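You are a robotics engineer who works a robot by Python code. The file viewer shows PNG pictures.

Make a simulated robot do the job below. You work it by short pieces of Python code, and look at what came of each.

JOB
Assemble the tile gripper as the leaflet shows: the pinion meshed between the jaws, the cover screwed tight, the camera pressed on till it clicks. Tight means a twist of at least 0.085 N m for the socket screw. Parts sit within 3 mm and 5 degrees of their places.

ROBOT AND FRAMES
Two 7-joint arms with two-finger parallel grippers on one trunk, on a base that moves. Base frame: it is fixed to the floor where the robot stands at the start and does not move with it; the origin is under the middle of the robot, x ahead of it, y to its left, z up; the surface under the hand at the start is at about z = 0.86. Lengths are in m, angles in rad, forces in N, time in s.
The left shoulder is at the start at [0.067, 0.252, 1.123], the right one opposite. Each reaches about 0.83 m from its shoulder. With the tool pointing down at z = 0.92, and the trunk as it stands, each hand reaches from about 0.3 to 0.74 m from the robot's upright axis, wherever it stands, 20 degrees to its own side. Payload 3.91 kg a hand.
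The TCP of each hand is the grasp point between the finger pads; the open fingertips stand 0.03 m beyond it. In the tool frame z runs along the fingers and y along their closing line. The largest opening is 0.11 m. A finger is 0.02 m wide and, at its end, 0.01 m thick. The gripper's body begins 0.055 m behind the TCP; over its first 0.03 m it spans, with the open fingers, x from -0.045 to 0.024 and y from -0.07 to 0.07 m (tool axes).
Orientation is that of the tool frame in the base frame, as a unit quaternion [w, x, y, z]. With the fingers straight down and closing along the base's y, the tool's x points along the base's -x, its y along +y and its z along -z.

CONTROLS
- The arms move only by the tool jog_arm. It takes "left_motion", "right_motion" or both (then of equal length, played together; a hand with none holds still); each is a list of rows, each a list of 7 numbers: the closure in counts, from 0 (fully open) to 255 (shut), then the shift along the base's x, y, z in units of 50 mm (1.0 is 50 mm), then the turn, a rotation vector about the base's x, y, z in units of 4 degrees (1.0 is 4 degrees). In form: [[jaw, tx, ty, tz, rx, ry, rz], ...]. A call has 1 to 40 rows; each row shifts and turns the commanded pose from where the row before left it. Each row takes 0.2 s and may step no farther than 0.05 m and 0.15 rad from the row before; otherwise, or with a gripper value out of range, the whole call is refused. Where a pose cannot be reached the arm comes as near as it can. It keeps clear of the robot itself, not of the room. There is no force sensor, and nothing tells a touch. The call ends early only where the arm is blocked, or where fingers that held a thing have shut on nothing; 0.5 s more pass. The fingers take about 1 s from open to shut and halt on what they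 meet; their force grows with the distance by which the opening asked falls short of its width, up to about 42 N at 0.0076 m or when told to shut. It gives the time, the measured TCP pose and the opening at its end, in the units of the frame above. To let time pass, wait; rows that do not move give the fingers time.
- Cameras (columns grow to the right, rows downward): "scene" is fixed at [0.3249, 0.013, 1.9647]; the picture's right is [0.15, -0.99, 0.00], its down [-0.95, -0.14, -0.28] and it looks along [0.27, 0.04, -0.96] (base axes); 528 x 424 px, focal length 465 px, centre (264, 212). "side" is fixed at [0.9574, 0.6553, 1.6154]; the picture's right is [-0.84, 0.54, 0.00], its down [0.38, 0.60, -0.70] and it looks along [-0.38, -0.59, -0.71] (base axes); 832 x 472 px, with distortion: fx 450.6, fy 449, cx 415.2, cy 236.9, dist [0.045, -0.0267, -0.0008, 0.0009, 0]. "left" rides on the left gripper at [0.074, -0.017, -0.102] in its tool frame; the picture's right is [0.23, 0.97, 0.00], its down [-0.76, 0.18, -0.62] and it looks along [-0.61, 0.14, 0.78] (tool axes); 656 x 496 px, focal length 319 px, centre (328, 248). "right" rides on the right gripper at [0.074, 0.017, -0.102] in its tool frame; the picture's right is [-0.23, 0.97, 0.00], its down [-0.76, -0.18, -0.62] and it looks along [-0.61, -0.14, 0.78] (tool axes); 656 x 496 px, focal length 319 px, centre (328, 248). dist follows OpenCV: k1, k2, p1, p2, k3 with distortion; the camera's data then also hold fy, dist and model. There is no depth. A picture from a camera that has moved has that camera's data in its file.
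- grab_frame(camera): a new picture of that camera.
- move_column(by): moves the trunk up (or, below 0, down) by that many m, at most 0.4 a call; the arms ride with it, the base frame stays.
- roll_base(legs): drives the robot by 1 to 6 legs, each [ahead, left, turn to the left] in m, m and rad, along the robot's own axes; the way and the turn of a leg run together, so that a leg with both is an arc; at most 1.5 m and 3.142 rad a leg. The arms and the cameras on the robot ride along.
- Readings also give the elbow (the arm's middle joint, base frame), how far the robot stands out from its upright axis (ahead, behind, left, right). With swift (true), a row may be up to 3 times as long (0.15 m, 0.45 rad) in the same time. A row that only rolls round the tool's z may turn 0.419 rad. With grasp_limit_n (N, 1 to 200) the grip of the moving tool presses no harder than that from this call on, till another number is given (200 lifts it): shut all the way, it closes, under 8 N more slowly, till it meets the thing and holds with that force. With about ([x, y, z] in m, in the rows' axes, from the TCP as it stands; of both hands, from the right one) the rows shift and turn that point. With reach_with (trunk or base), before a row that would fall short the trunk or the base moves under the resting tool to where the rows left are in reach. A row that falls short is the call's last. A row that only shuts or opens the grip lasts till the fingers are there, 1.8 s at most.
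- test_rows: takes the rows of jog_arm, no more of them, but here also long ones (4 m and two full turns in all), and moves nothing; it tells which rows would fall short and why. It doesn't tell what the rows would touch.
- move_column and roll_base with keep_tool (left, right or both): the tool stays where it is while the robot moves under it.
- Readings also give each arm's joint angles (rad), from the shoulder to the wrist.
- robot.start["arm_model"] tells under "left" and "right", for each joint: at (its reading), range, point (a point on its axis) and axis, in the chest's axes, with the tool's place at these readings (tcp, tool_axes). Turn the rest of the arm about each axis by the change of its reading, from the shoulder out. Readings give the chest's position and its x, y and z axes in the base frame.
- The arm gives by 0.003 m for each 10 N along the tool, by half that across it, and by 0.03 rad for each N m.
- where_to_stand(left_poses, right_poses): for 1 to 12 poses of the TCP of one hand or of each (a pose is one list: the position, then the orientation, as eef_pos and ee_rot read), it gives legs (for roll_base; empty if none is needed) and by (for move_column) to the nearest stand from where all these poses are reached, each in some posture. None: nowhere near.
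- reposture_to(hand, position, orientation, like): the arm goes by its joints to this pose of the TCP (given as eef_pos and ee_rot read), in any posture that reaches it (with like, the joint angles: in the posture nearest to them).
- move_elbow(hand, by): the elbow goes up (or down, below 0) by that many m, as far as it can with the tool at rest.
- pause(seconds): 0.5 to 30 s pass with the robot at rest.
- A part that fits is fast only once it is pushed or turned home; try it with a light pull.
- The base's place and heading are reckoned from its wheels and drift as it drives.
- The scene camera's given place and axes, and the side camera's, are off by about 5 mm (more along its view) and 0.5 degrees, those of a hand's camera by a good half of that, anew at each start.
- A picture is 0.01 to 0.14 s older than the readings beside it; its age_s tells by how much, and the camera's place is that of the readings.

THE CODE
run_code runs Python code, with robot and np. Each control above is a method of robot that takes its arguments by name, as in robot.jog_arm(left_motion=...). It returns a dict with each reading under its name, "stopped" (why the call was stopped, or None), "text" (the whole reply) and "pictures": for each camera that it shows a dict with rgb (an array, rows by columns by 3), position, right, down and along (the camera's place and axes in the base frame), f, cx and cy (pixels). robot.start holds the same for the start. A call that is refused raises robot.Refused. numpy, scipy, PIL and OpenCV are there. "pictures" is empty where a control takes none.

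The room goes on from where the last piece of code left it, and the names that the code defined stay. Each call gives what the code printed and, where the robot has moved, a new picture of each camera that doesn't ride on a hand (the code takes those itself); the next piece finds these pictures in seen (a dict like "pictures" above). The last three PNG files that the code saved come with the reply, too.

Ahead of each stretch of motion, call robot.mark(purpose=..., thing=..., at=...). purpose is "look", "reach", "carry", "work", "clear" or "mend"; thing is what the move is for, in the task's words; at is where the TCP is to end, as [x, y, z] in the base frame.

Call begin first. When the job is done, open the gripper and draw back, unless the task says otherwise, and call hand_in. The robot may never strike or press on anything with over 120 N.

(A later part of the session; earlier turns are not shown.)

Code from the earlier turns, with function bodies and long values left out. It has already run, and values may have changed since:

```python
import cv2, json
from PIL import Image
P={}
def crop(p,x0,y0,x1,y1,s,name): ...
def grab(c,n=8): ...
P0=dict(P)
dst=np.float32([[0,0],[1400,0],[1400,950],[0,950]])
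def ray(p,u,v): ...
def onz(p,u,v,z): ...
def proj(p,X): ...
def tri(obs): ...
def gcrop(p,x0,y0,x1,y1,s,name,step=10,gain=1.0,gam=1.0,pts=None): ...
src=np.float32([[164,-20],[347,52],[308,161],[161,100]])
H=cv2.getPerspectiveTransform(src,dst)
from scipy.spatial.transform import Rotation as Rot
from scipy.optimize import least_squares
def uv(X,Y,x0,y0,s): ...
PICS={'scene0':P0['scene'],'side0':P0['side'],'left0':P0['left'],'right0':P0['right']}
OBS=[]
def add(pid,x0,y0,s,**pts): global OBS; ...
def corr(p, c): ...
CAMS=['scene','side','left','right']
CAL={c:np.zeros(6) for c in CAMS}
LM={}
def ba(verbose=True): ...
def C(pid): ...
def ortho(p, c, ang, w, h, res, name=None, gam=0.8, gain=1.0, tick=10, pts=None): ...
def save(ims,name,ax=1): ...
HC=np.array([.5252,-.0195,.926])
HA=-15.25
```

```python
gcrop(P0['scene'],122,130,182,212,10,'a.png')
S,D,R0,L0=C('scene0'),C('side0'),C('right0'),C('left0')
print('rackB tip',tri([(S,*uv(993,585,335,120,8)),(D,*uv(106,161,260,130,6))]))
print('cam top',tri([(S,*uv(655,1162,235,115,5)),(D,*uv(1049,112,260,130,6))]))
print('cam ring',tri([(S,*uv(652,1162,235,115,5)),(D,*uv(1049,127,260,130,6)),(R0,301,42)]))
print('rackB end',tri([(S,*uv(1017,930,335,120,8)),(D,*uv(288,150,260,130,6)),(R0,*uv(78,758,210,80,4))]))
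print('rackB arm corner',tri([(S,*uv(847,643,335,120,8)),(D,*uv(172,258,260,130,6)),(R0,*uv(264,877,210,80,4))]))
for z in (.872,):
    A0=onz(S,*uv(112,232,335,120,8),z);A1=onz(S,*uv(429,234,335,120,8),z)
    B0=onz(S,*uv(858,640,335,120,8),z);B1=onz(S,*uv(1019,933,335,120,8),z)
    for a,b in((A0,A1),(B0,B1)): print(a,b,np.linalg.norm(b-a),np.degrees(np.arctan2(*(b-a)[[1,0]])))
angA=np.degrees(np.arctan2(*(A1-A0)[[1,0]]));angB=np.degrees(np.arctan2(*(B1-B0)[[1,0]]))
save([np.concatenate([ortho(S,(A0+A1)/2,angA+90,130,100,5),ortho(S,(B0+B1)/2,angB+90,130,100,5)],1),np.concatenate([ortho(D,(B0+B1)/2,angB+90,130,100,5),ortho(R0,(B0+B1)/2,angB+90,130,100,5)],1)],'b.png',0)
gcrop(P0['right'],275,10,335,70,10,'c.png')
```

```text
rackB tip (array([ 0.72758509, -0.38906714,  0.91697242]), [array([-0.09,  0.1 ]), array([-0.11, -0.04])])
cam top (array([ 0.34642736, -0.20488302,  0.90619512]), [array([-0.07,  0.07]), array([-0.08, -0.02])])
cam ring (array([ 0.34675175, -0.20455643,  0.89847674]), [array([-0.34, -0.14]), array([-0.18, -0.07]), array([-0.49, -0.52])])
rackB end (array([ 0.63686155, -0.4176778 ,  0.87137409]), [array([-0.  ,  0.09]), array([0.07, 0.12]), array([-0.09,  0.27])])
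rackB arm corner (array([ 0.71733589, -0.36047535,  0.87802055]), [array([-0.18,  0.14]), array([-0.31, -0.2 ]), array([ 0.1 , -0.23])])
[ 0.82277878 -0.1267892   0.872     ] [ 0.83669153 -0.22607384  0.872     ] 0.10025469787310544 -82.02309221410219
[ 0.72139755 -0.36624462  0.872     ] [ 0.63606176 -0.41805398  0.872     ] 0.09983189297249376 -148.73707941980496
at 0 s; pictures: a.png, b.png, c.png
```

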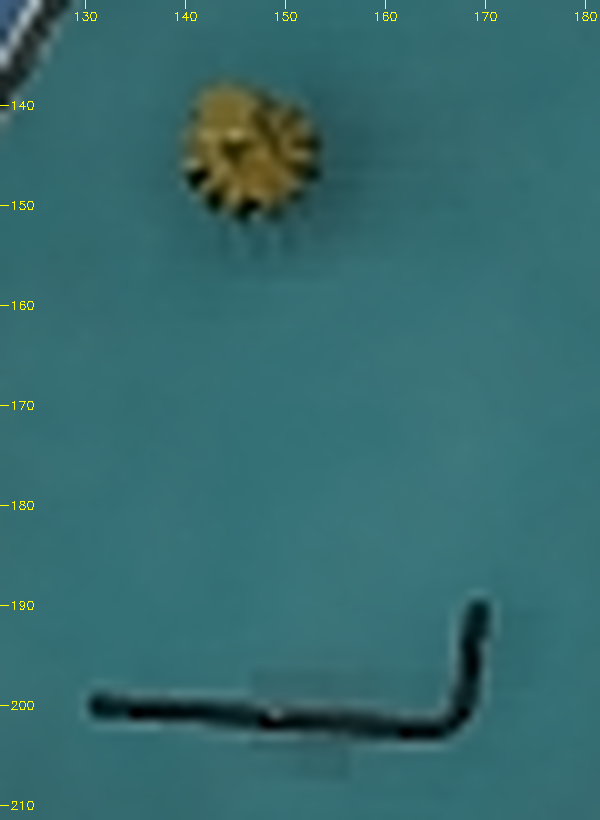

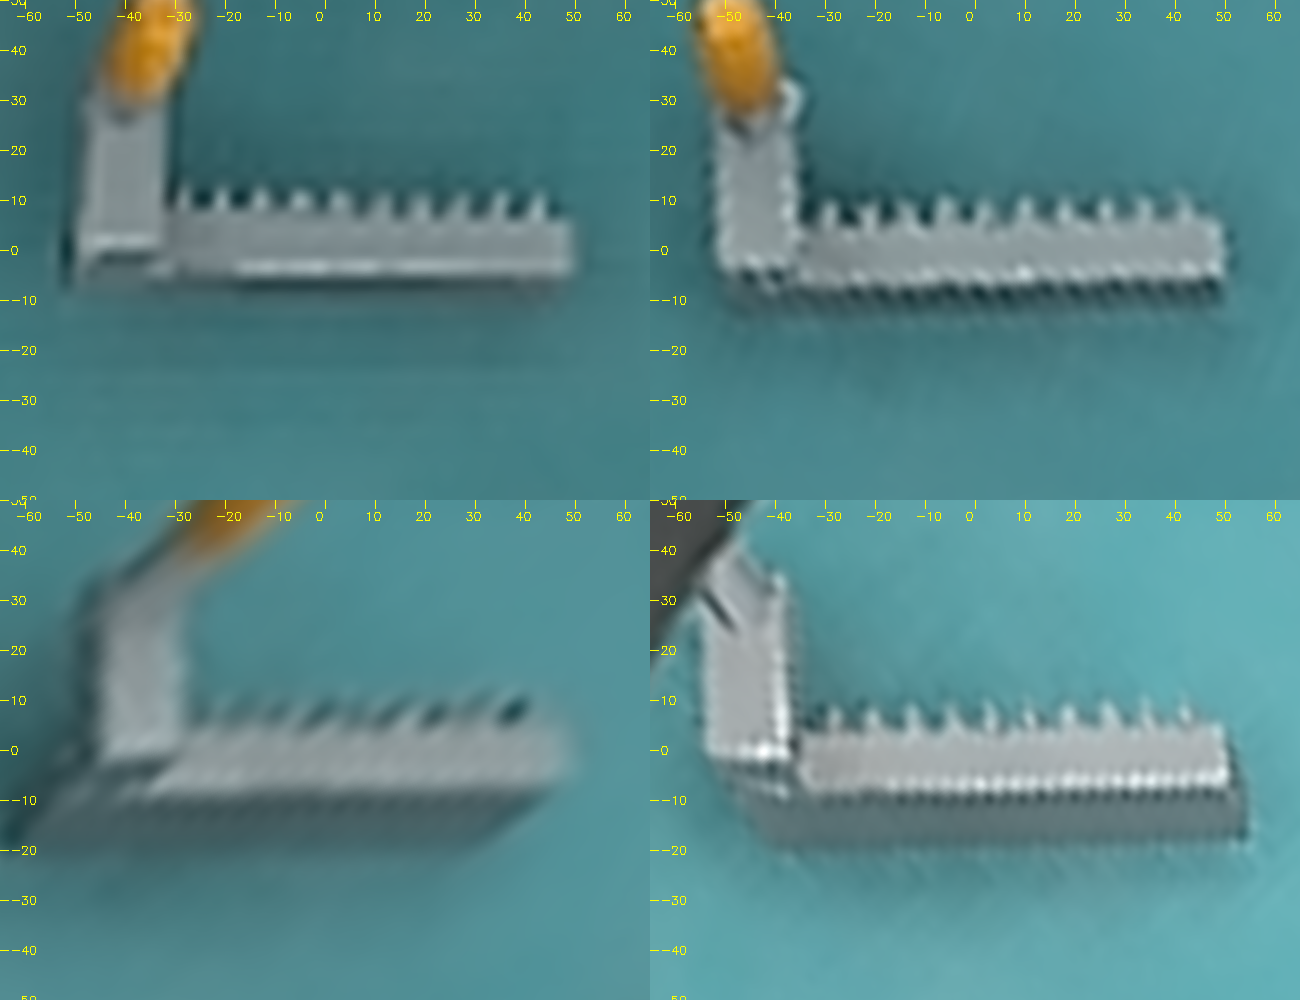

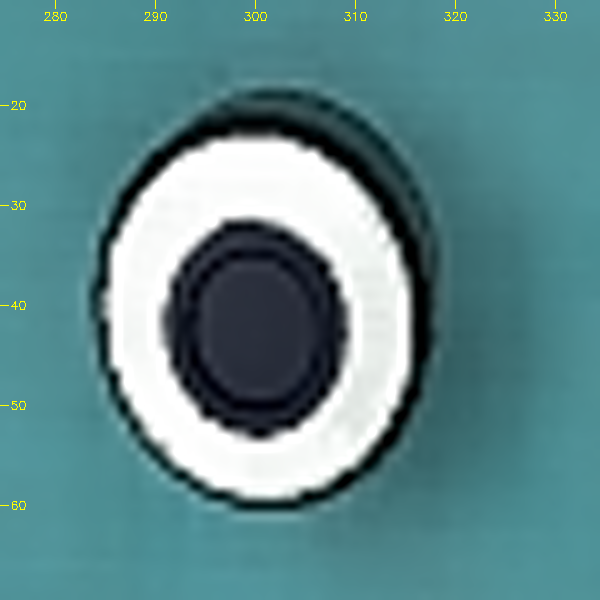

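```python
print('pinion hub top',tri([(S,*uv(222,108,122,130,10)),(D,*uv(197,631,405,325,8))]))
print('pinion gear top',tri([(S,*uv(252,146,122,130,10)),(D,*uv(195,678,405,325,8))]))
kS=tri([(S,*uv(479,603,122,130,10)),(D,*uv(383,170,405,325,8))]);kL=tri([(S,*uv(91,705,122,130,10)),(D,*uv(764,384,405,325,8))]);kB=tri([(S,*uv(464,733,122,130,10)),(D,*uv(487,105,405,325,8))])
print(kS,kL,kB,np.linalg.norm(kS[0]-kB[0]),np.linalg.norm(kL[0]-kB[0]))
print('table edge',onz(S,62,243,.859),onz(S,325,364,.859),onz(D,425,110,.859),onz(D,610,400,.859))
print('wall',onz(S,435,115,.859),onz(S,528,155,.859))
print('leaflet',[np.round(tri([(S,*a),(D,*b)])[0],3) for a,b in(((347,52),(210,184)),((308,161),(322,263)),((161,100),(357,452)))])
RD=Rot.from_quat([0,1,0,0])
def Ry(yaw): return Rot.from_euler('z',yaw,degrees=True)*RD
def Q(R): x,y,z,w=R.as_quat(); return [float(w),float(x),float(y),float(z)]
def RQ(q): return Rot.from_quat([q[1],q[2],q[3],q[0]])
def pose(p,yaw): return [float(v) for v in p]+Q(Ry(yaw))
rp=[pose([.838,-.133,.902],8),pose([.838,-.133,.99],8),pose([.72,-.38,.902],-57.5),pose([.714,-.2,.89],8),pose([.566,-.25,.9],-15),pose([.525,-.02,.96],-15),pose([.525,-.02,.96],-195),pose([.347,-.205,.9],-90)]
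lp=[pose([.76,.375,.9],0),pose([.6,.33,.89],90),pose([.525,-.02,.96],-15)]
for a in (dict(right_poses=rp,left_poses=lp),dict(right_poses=rp),dict(right_poses=rp[:2]),dict(left_poses=lp),dict(right_poses=rp[2:])):
    print(robot.where_to_stand(**a)['text'])
```

```text
pinion hub top (array([0.76221174, 0.38503891, 0.89046695]), [array([ 0.17, -0.13]), array([0.32, 0.07])])
pinion gear top (array([0.7623021 , 0.38393266, 0.86650122]), [array([-0.04,  0.03]), array([-0.07, -0.02])])
(array([0.65287918, 0.30356481, 0.85831939]), [array([ 0.12, -0.09]), array([0.19, 0.04])]) (array([0.61265394, 0.39440988, 0.8570799 ]), [array([ 0.01, -0.  ]), array([0.01, 0.  ])]) (array([0.61978938, 0.30127547, 0.8551512 ]), [array([ 0.1 , -0.07]), array([0.16, 0.03])]) 0.033319868985622024 0.09342725651353229
table edge [0.48131947 0.53417711 0.859     ] [ 0.29740328 -0.127363    0.859     ] [ 0.20680533 -0.45982949  0.859     ] [0.48822658 0.53613962 0.859     ]
wall [ 0.95616857 -0.34283805  0.859     ] [ 0.87761676 -0.58267346  0.859     ]
leaflet [array([ 0.924, -0.07 ,  1.121]), array([ 0.776, -0.028,  0.861]), array([0.895, 0.376, 0.859])]
legs: None
by: None
legs: [[0.225, 0.3, 0.0]]
by: -0.1
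legs: [[0.15, 0.0, 0.0], [0.0, 0.0, 0.524]]
by: 0.0
legs: [[0.225, 0.0, 0.0]]
by: 0.0
legs: [[0.15, -0.075, 0.0]]
by: 0.1
at 0 s; pictures: scene, side
```

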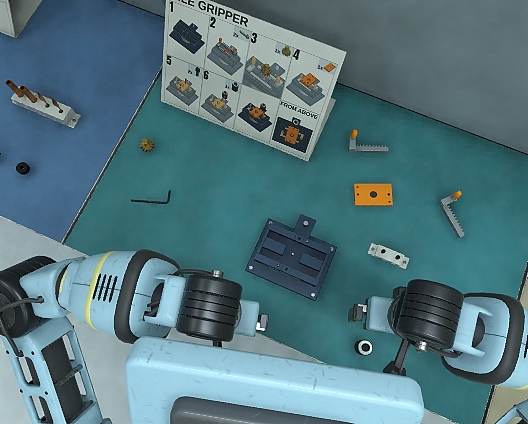

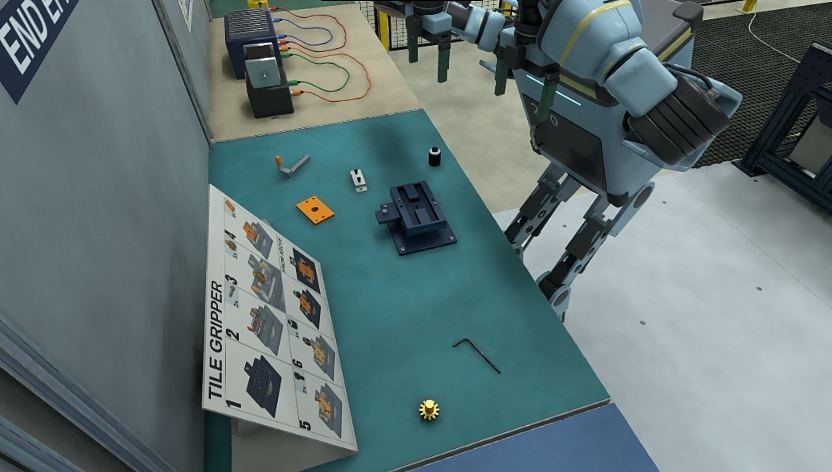

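```python
AM=robot.start['arm_model']
ST=dict(robot.start)
def rv(ax,a):
    K=np.array([[0,-ax[2],ax[1]],[ax[2],0,-ax[0]],[-ax[1],ax[0],0]]);return np.eye(3)+np.sin(a)*K+(1-np.cos(a))*K@K
def chest(st=None):
    st=st or ST
    return np.array(st['chest position']),np.array(st['chest axes']).T
def fk(h,q,ch=None):
    m=AM[h];cp,cR=ch or chest()
    R=cR.copy();t=cp.copy();pts=[];axs=[]
    for i in range(7):
        a=np.array(m['axis'][i]);a/=np.linalg.norm(a);p=np.array(m['point'][i])
        pts.append(R@p+t);axs.append(R@a)
        Ri=rv(a,q[i]-m['at'][i]); t=R@(p-Ri@p)+t; R=R@Ri
    return R@np.array(m['tcp'])+t,R@np.array(m['tool_axes']).T,np.array(pts),np.array(axs)
for h in('left','right'):
    f=fk(h,ST[h+'_joint angles']);print(f[0],np.round(f[1],3),np.round(f[2],3))
def ik(h,p,R,q0,ch=None,it=60,cen=0.0):
    rg=np.array(AM[h]['range']);q=np.array(q0,float);R=R.as_matrix()
    for i in range(it):
        x,M,pts,axs=fk(h,q,ch)
        e=np.r_[p-x,.2*Rot.from_matrix(R@M.T).as_rotvec()]
        J=np.r_[np.cross(axs,x-pts).T,.2*axs.T]
        mar=np.minimum(q-rg[:,0],rg[:,1]-q)
        g=np.clip(.3-mar,0,1)*np.sign(rg.mean(1)-q)*.3
        Ji=J.T@np.linalg.inv(J@J.T+1e-4*np.eye(6))
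        dq=Ji@e+(np.eye(7)-np.linalg.pinv(J)@J)@g
        q=np.clip(q+dq*min(1,.3/(abs(dq).max()+1e-9)),rg[:,0],rg[:,1])
        if np.linalg.norm(e)<1e-4 and i>5:break
    return q,np.linalg.norm(e)
def simpath(h,wps,ch,q0=None,show=True):
    q=np.array(ST[h+'_joint angles'] if q0 is None else q0);x,M,_,_=fk(h,q,ch)
    y0=wps[0][1]
    for p,y in wps[1:]:
        p=np.array(p);n=int(max(np.linalg.norm(p-x)/.04,abs(y-y0)/15))+1;worst=0
        for k in range(1,n+1):
            q,e=ik(h,x+(p-x)*k/n,Ry(y0+(y-y0)*k/n),q,ch,it=20);worst=max(worst,e)
        x,y0=p,y
        if show:print(np.round(p,3),y,np.round(q,2),'err',round(e*1000,1),round(worst*1000,1),'elbow',np.round(fk(h,q,ch)[2][3],2))
    return q
def chat(dx,dy,th,dz=0):
    cp,cR=chest();Rz=Rot.from_euler('z',th,degrees=True).as_matrix();return Rz@cp+[dx,dy,dz],Rz@cR
for st in [(0.15,0,0),(0.17,0.03,0)]:
    ch=chat(*st);print(st)
    simpath('right',[(0,0),([.838,-.133,1.0],8),([.838,-.133,.902],8),([.53,.03,.96],-15),([.72,-.38,.902],-57.5),([.52,-.07,.96],-195),([.714,-.2,.89],-82),([.525,-.02,.96],-105),([.57,-.23,.9],-105),([.56,-.03,.96],-105),([.49,-.01,.96],-105),([.347,-.205,.9],-105)],ch)
    simpath('left',[(0,0),([.762,.384,1.0],0),([.762,.384,.9],0),([.525,-.02,.96],-15),([.616,.34,.89],90)],ch)
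```

```text
[0.35457289 0.08500302 1.20010676] [[-1.     0.002  0.001]
 [ 0.002  1.     0.   ]
 [-0.001  0.    -1.   ]] [[0.066 0.181 1.124]
 [0.066 0.251 1.124]
 [0.146 0.295 1.164]
 [0.34  0.37  1.274]
 [0.361 0.282 1.322]
 [0.354 0.085 1.39 ]
 [0.354 0.085 1.335]]
[ 0.38985872 -0.18551652  1.17547431] [[-1.    -0.001 -0.001]
 [-0.001  1.    -0.001]
 [ 0.001 -0.001 -1.   ]] [[ 0.066 -0.183  1.124]
 [ 0.066 -0.253  1.124]
 [ 0.136 -0.319  1.15 ]
 [ 0.314 -0.451  1.228]
 [ 0.355 -0.373  1.281]
 [ 0.39  -0.185  1.366]
 [ 0.39  -0.185  1.311]]
(0.15, 0, 0)
[ 0.838 -0.133  1.   ] 8 [ 2.19  0.03 -1.69  0.46 -1.41  1.64 -2.85] err 0.0 0.0 elbow [ 0.55 -0.23  1.16]
[ 0.838 -0.133  0.902] 8 [ 2.04  0.06 -1.71  0.52 -1.46  1.49 -2.82] err 0.0 0.0 elbow [ 0.55 -0.24  1.11]
[0.53 0.03 0.96] -15 [ 2.24  0.16 -1.66  1.89 -1.42  1.46 -1.16] err 0.0 0.0 elbow [ 0.54 -0.28  1.18]
[ 0.72  -0.38   0.902] -57.5 [ 2.15  0.92 -1.81  1.44 -1.49  1.42 -1.63] err 0.0 0.0 elbow [ 0.44 -0.5   1.14]
[ 0.52 -0.07  0.96] -195 [ 2.32  0.46 -1.75  2.16 -1.41  1.39  1.92] err 0.0 0.0 elbow [ 0.52 -0.37  1.2 ]
[ 0.714 -0.2    0.89 ] -82 [ 2.12  0.61 -1.79  1.54 -1.52  1.39 -0.8 ] err 0.0 0.0 elbow [ 0.5  -0.42  1.13]
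[ 0.525 -0.02   0.96 ] -105 [ 2.26  0.31 -1.69  2.04 -1.42  1.44  0.39] err 0.0 0.0 elbow [ 0.54 -0.33  1.19]
[ 0.57 -0.23  0.9 ] -105 [ 2.19  0.93 -1.84  2.16 -1.59  1.39 -0.09] err 0.0 0.0 elbow [ 0.44 -0.5   1.15]
[ 0.56 -0.03  0.96] -105 [ 2.25  0.34 -1.7   1.95 -1.42  1.45  0.27] err 0.0 0.0 elbow [ 0.53 -0.34  1.18]
[ 0.49 -0.01  0.96] -105 [ 2.27  0.27 -1.68  2.12 -1.42  1.42  0.52] err 0.0 0.0 elbow [ 0.54 -0.31  1.19]
[ 0.347 -0.205  0.9  ] -105 [ 2.24  1.08 -1.98  2.51 -1.8   1.43  0.54] err 165.2 165.2 elbow [ 0.4  -0.53  1.15]
[0.762 0.384 1.   ] 0 [ 2.29  0.79 -1.77  1.18  1.73 -1.6   0.37] err 0.0 0.0 elbow [0.47 0.47 1.18]
[0.762 0.384 0.9  ] 0 [ 2.13  0.8  -1.81  1.2   1.69 -1.41  0.38] err 0.0 0.0 elbow [0.47 0.47 1.13]
[ 0.525 -0.02   0.96 ] -15 [ 2.27  0.19 -1.69  1.94  1.74 -1.43  1.46] err 0.0 0.0 elbow [0.54 0.29 1.19]
[0.616 0.34  0.89 ] 90 [ 2.25  1.11 -1.94  1.94  1.58 -1.35  2.38] err 0.0 0.0 elbow [0.39 0.54 1.15]
(0.17, 0.03, 0)
[ 0.838 -0.133  1.   ] 8 [ 2.21  0.24 -1.69  0.81 -1.41  1.62 -2.72] err 0.0 0.0 elbow [ 0.56 -0.27  1.17]
[ 0.838 -0.133  0.902] 8 [ 2.07  0.25 -1.73  0.84 -1.46  1.46 -2.7 ] err 0.0 0.0 elbow [ 0.57 -0.28  1.12]
[0.53 0.03 0.96] -15 [ 2.26  0.25 -1.68  2.03 -1.42  1.43 -1.11] err 0.0 0.0 elbow [ 0.56 -0.27  1.19]
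[ 0.72  -0.38   0.902] -57.5 [ 2.18  1.02 -1.84  1.5  -1.5   1.41 -1.67] err 0.0 0.0 elbow [ 0.44 -0.49  1.14]
[ 0.52 -0.07  0.96] -195 [ 2.34  0.56 -1.76  2.28 -1.41  1.39  1.94] err 0.0 0.0 elbow [ 0.52 -0.37  1.2 ]
[ 0.714 -0.2    0.89 ] -82 [ 2.14  0.72 -1.82  1.64 -1.52  1.38 -0.8 ] err 0.0 0.0 elbow [ 0.51 -0.42  1.14]
[ 0.525 -0.02   0.96 ] -105 [ 2.29  0.4  -1.7   2.17 -1.42  1.42  0.43] err 0.0 0.0 elbow [ 0.55 -0.33  1.19]
[ 0.57 -0.23  0.9 ] -105 [ 2.22  1.05 -1.87  2.23 -1.61  1.39 -0.13] err 0.0 0.0 elbow [ 0.43 -0.5   1.15]
[ 0.56 -0.03  0.96] -105 [ 2.28  0.43 -1.71  2.07 -1.42  1.43  0.31] err 0.0 0.0 elbow [ 0.54 -0.34  1.19]
[ 0.49 -0.01  0.96] -105 [ 2.3   0.35 -1.69  2.25 -1.42  1.4   0.56] err 0.0 0.0 elbow [ 0.55 -0.31  1.2 ]
[ 0.347 -0.205  0.9  ] -105 [ 2.26  1.46 -2.06  2.51 -1.86  1.52  0.28] err 207.3 207.3 elbow [ 0.3  -0.55  1.12]
[0.762 0.384 1.   ] 0 [ 2.29  0.82 -1.75  1.33  1.73 -1.6   0.5 ] err 0.0 0.0 elbow [0.48 0.51 1.18]
[0.762 0.384 0.9  ] 0 [ 2.13  0.83 -1.8   1.35  1.66 -1.41  0.51] err 0.0 0.0 elbow [0.48 0.51 1.14]
[ 0.525 -0.02   0.96 ] -15 [ 2.25  0.1  -1.66  1.91  1.73 -1.44  1.53] err 0.0 0.0 elbow [0.56 0.28 1.19]
[0.616 0.34  0.89 ] 90 [ 2.24  1.09 -1.92  2.04  1.56 -1.36  2.51] err 0.0 0.0 elbow [0.41 0.56 1.14]
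at 0 s; pictures: none, as the robot has not moved
```

```python
def toolpose(pid):
    # tool pose from the (uncorrected) camera data of a hand picture
    p=PICS[pid];h=p['cam']
    A=np.stack([p['right'],p['down'],p['along']],1);U,_,Vt=np.linalg.svd(A);A=U@Vt
    sg=1 if h=='right' else -1
    al=np.array([-.6068,-.1405*sg,.7823]);al/=np.linalg.norm(al);rt=np.cross(al,[0,0,1.]);rt/=np.linalg.norm(rt);dn=np.cross(al,rt)
    R=A@np.stack([rt,dn,al],1).T
    return np.array(p['position'])-R@[.074,.017*sg,-.102],R
tp,tR=toolpose('right0');print(tp,np.round(tR,4));print(toolpose('left0'))
for n,(u,v),z in [('rail l',(62,340),-.055),('rail r',(577,261),-.055),('tipL1',(204,203),.03),('tipL2',(220,235),.03),('tipL0',(188,205),.03),('tipR1',(447,149),.03),('tipR2',(447,190),.03),('tipR0',(468,146),.03)]:
    print(n,np.round(tR.T@(onz(P0['right'],u,v,tp[2]-z)-tp)*1000,1))
box=lambda xs,ys,zs:np.array([[x,y,z] for x in xs for y in ys for z in zs])
pts=np.r_[box([-.045,.024],[-.07,.07],[-.055,-.085]),box([0],[-.055,.055],[.03])]
gcrop(P0['scene'],335,265,505,400,7,'a.png',pts=proj(S,tp+pts@tR.T))
tl,tRl=toolpose('left0')
gcrop(P0['side'],370,0,590,135,6,'b.png',pts=np.r_[proj(D,tp+pts@tR.T),proj(D,tl+pts@tRl.T)],gam=.7)
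gcrop(P0['scene'],140,255,290,380,7,'c.png',pts=proj(S,tl+pts@tRl.T))
print(onz(S,335.5,99.5,.859))
```

```text
[ 0.38968693 -0.18489992  1.17593475] [[-1.0e+00  2.1e-03 -8.0e-04]
 [ 2.1e-03  1.0e+00  5.0e-04]
 [ 8.0e-04  5.0e-04 -1.0e+00]]
(array([0.35612723, 0.08589216, 1.20027449]), array([[-9.99998557e-01, -9.51970913e-04,  1.40703427e-03],
       [-9.54431788e-04,  9.99998014e-01, -1.74934486e-03],
       [-1.40536615e-03, -1.75068526e-03, -9.99997480e-01]]))
rail l [ 24.2 -61.2 -55. ]
rail r [ 23.4  55.1 -55. ]
tipL1 [ 11.6 -58.   30. ]
tipL2 [ -7.6 -58.7  30. ]
tipL0 [ 12.3 -65.9  30. ]
tipR1 [12.5 54.5 30. ]
tipR2 [-7.4 54.6 30. ]
tipR0 [11.8 63.2 30. ]
[ 0.96337802 -0.08053763  0.859     ]
at 0 s; pictures: a.png, b.png, c.png
```

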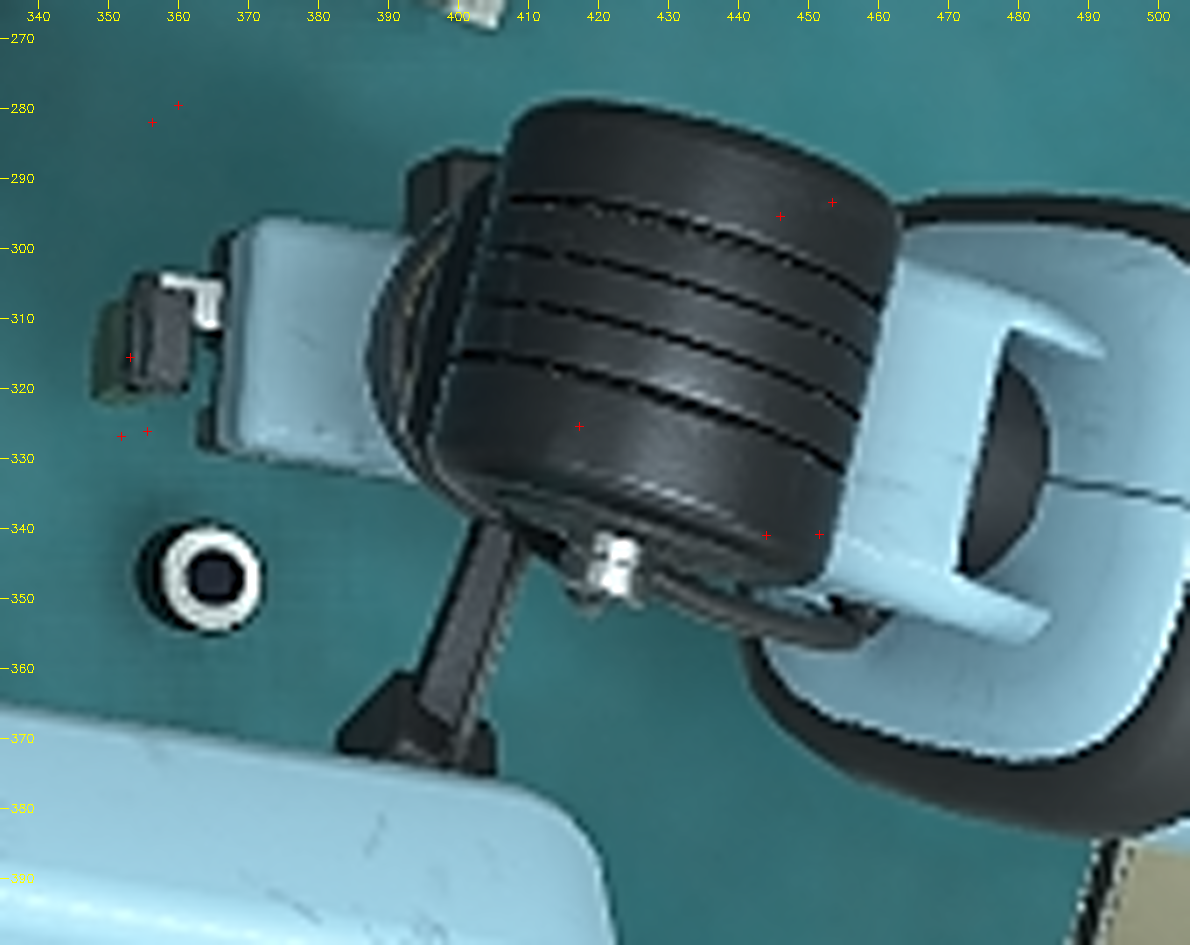

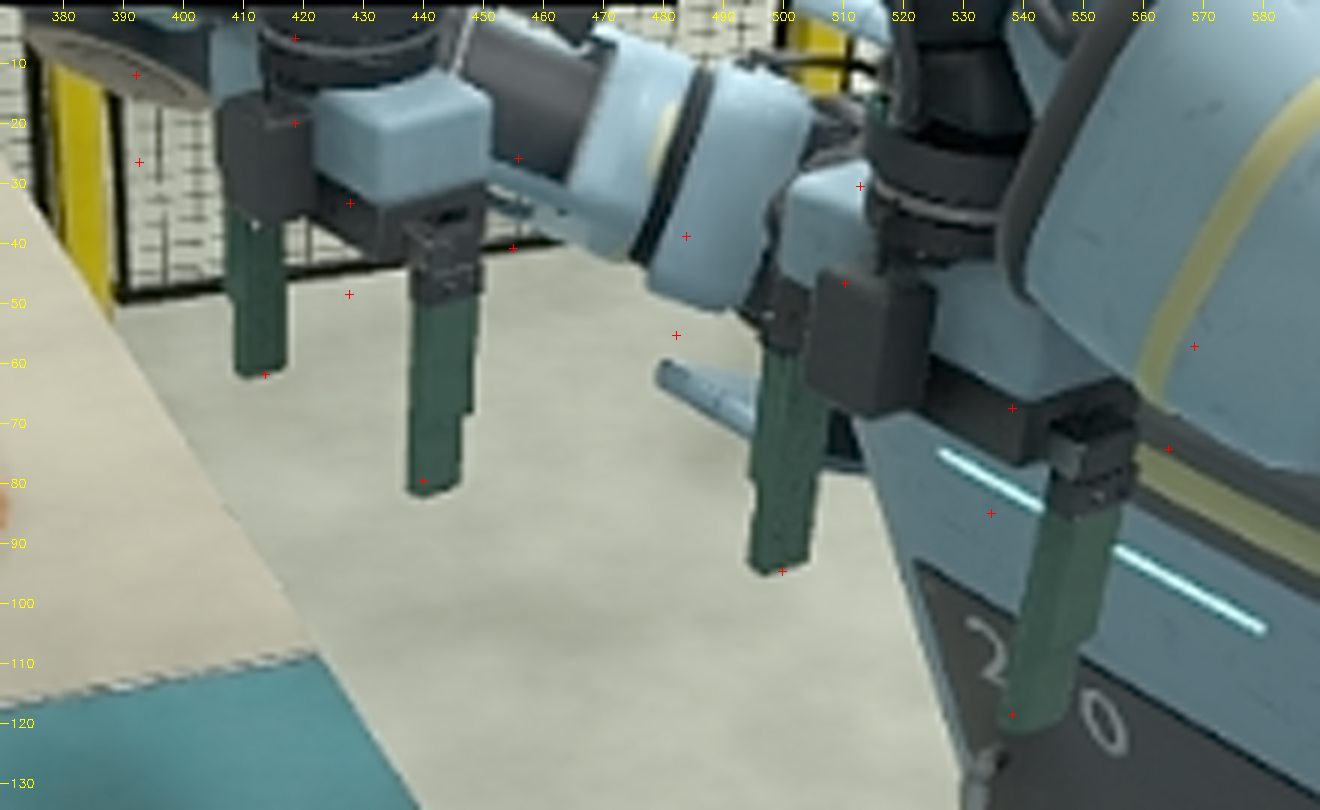

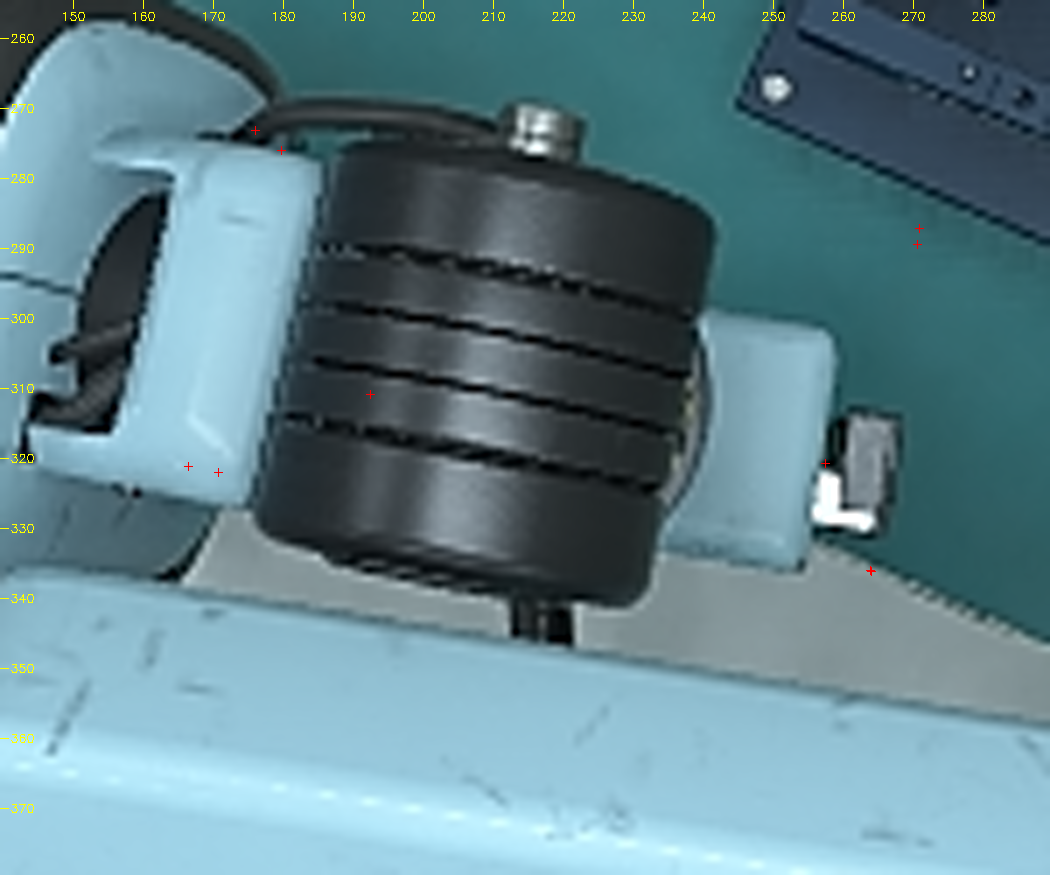

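```python
gcrop(P0['side'],470,60,720,340,4,'a.png',step=20,gam=.7)
def sym(a,b):
    s=least_squares(lambda x:np.r_[proj(D,[x[0],-x[1],x[2]])[0]-a,proj(D,[x[0],x[1],x[2]])[0]-b],[0,.1,.8]);return np.round(s.x,3),np.round(s.fun,1)
print(sym((532,146),(610,204)))
print(sym((520,238),(562,298)))
print(sym((524,72),(580,105)))
```

```text
(array([0.013, 0.156, 0.811]), array([-1.3,  1.9,  1.1, -1.7]))
(array([0.019, 0.133, 0.396]), array([-5.9,  6.6,  5.3, -6. ]))
(array([0.172, 0.09 , 1.12 ]), array([-0.5,  1. ,  0.5, -0.9]))
at 0 s; pictures: a.png
```

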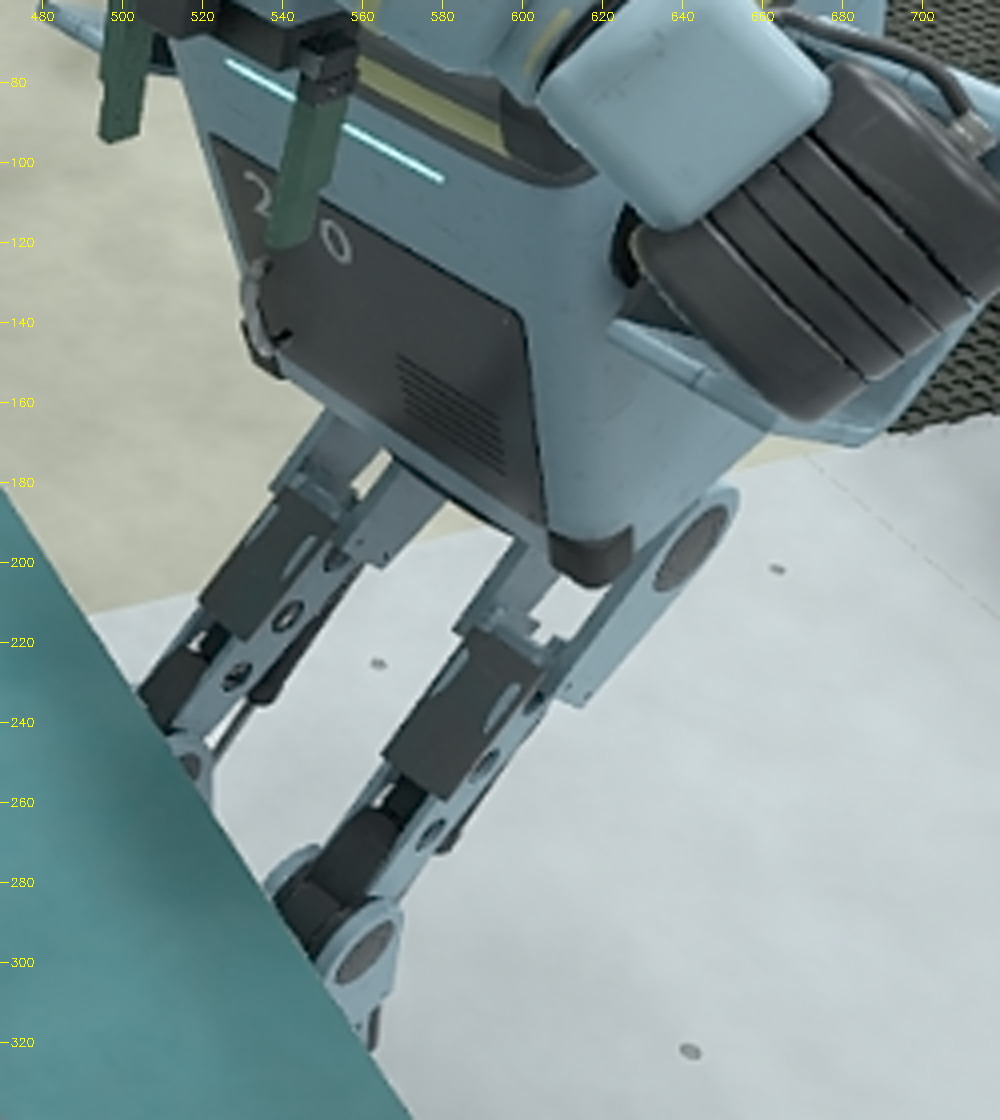

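```python
LOG=[]
def upd(r,quiet=False):
    for k,v in r.items():
        if k not in('pictures','text'): ST[k]=v
    LOG.append({k:v for k,v in r.items() if k!='pictures'})
    if r.get('stopped'): print('STOPPED:',r['stopped'])
    return r
def snap(h,pid,n=8):
    p=grab(h,n);p['cam']=h;p['st']={k:v for k,v in ST.items() if k not in('pictures','arm_model','text')};PICS[pid]=p
    return p
robot.mark(purpose='reach',thing='first jaw',at=[.836,-.133,.903])
r=upd(robot.roll_base(legs=[[0.16,0.025,0]]));print(r['text'])
snap('left','left1');snap('right','right1')
Image.fromarray(PICS['left1']['rgb']).save('a.png');Image.fromarray(PICS['right1']['rgb']).save('b.png')
print(toolpose('left1'),toolpose('right1'))
```

```text
t: 2.0
left_eef_pos: [0.5142, 0.109, 1.2005]
left_ee_rot: [0.001, 0.004, 1.0, 0.0]
left_gripper_width: 0.1102
left_joint angles: [2.529, 0.45, -1.243, 1.88, 2.169, -1.904, 1.604]
left_elbow: [0.5018, 0.3945, 1.2727]
right_eef_pos: [0.5481, -0.1625, 1.1752]
right_ee_rot: [0.0, 0.003, 1.0, 0.0]
right_gripper_width: 0.1102
right_joint angles: [2.421, 0.721, -1.223, 1.948, -1.061, 1.986, -1.756]
right_elbow: [0.4693, -0.4267, 1.2279]
trunk travel left (down, up): [-0.387, 0.127]
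robot x, y, heading: [0.1602, 0.0228, -0.01]
stands out: [0.435, 0.296, 0.439, 0.523]
chest position: [0.2076, 0.025, 1.1335]
chest axes: [[0.8836, -0.0054, -0.4682], [0.0061, 1.0, 0.0001], [0.4682, -0.003, 0.8836]]
(array([0.51477236, 0.10821947, 1.2005625 ]), array([[-9.99992159e-01,  3.81577388e-03,  1.05953351e-03],
       [ 3.81475515e-03,  9.99992261e-01, -9.61850679e-04],
       [-1.06319551e-03, -9.57801275e-04, -9.99998976e-01]])) (array([ 0.54699081, -0.1622397 ,  1.17595708]), array([[-9.99973640e-01,  7.21326515e-03, -8.29589277e-04],
       [ 7.21412833e-03,  9.99973435e-01, -1.04224829e-03],
       [ 8.22049225e-04, -1.04820558e-03, -9.99999113e-01]]))
at 2 s; pictures: scene, side, a.png, b.png
```

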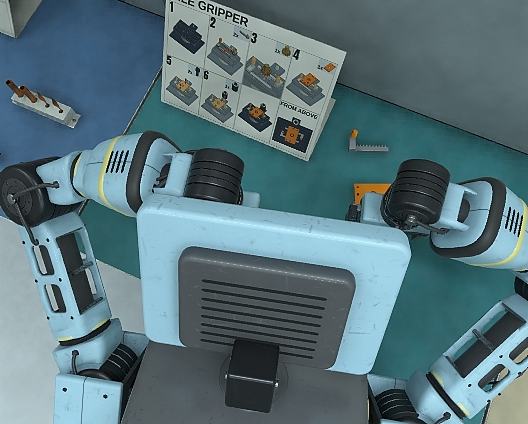

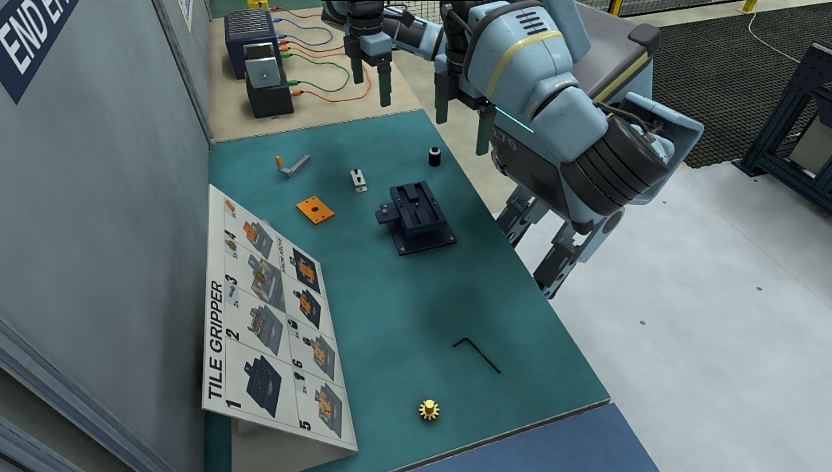

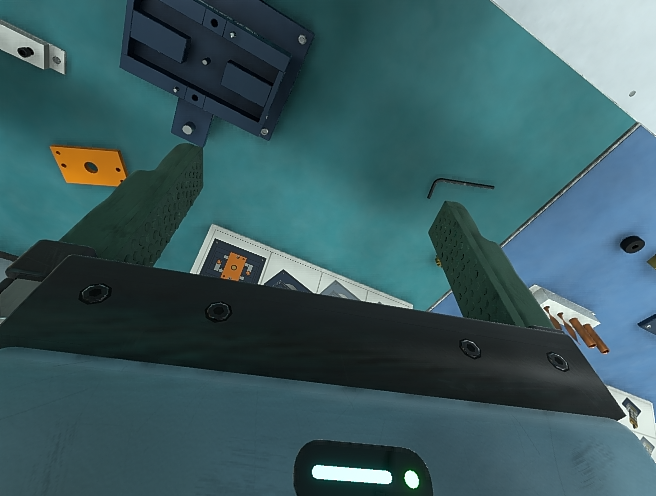

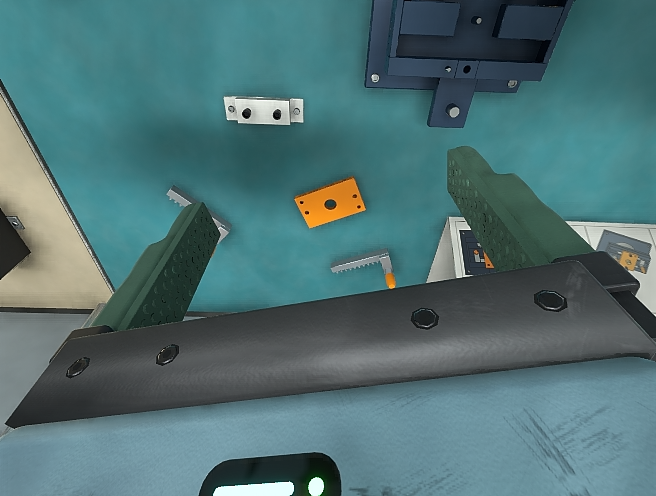

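```python
def lmpts(pid): return proj(C(pid),np.array(list(LM.values())))
gcrop(PICS['left1'],10,0,330,200,5,'a.png',step=20,gam=.7,pts=lmpts('left1'))
gcrop(PICS['right1'],215,0,555,295,4,'b.png',step=20,gam=.8,pts=lmpts('right1'))
gcrop(PICS['left1'],185,220,285,295,12,'c.png')
```

```text
at 2 s; pictures: a.png, b.png, c.png
```

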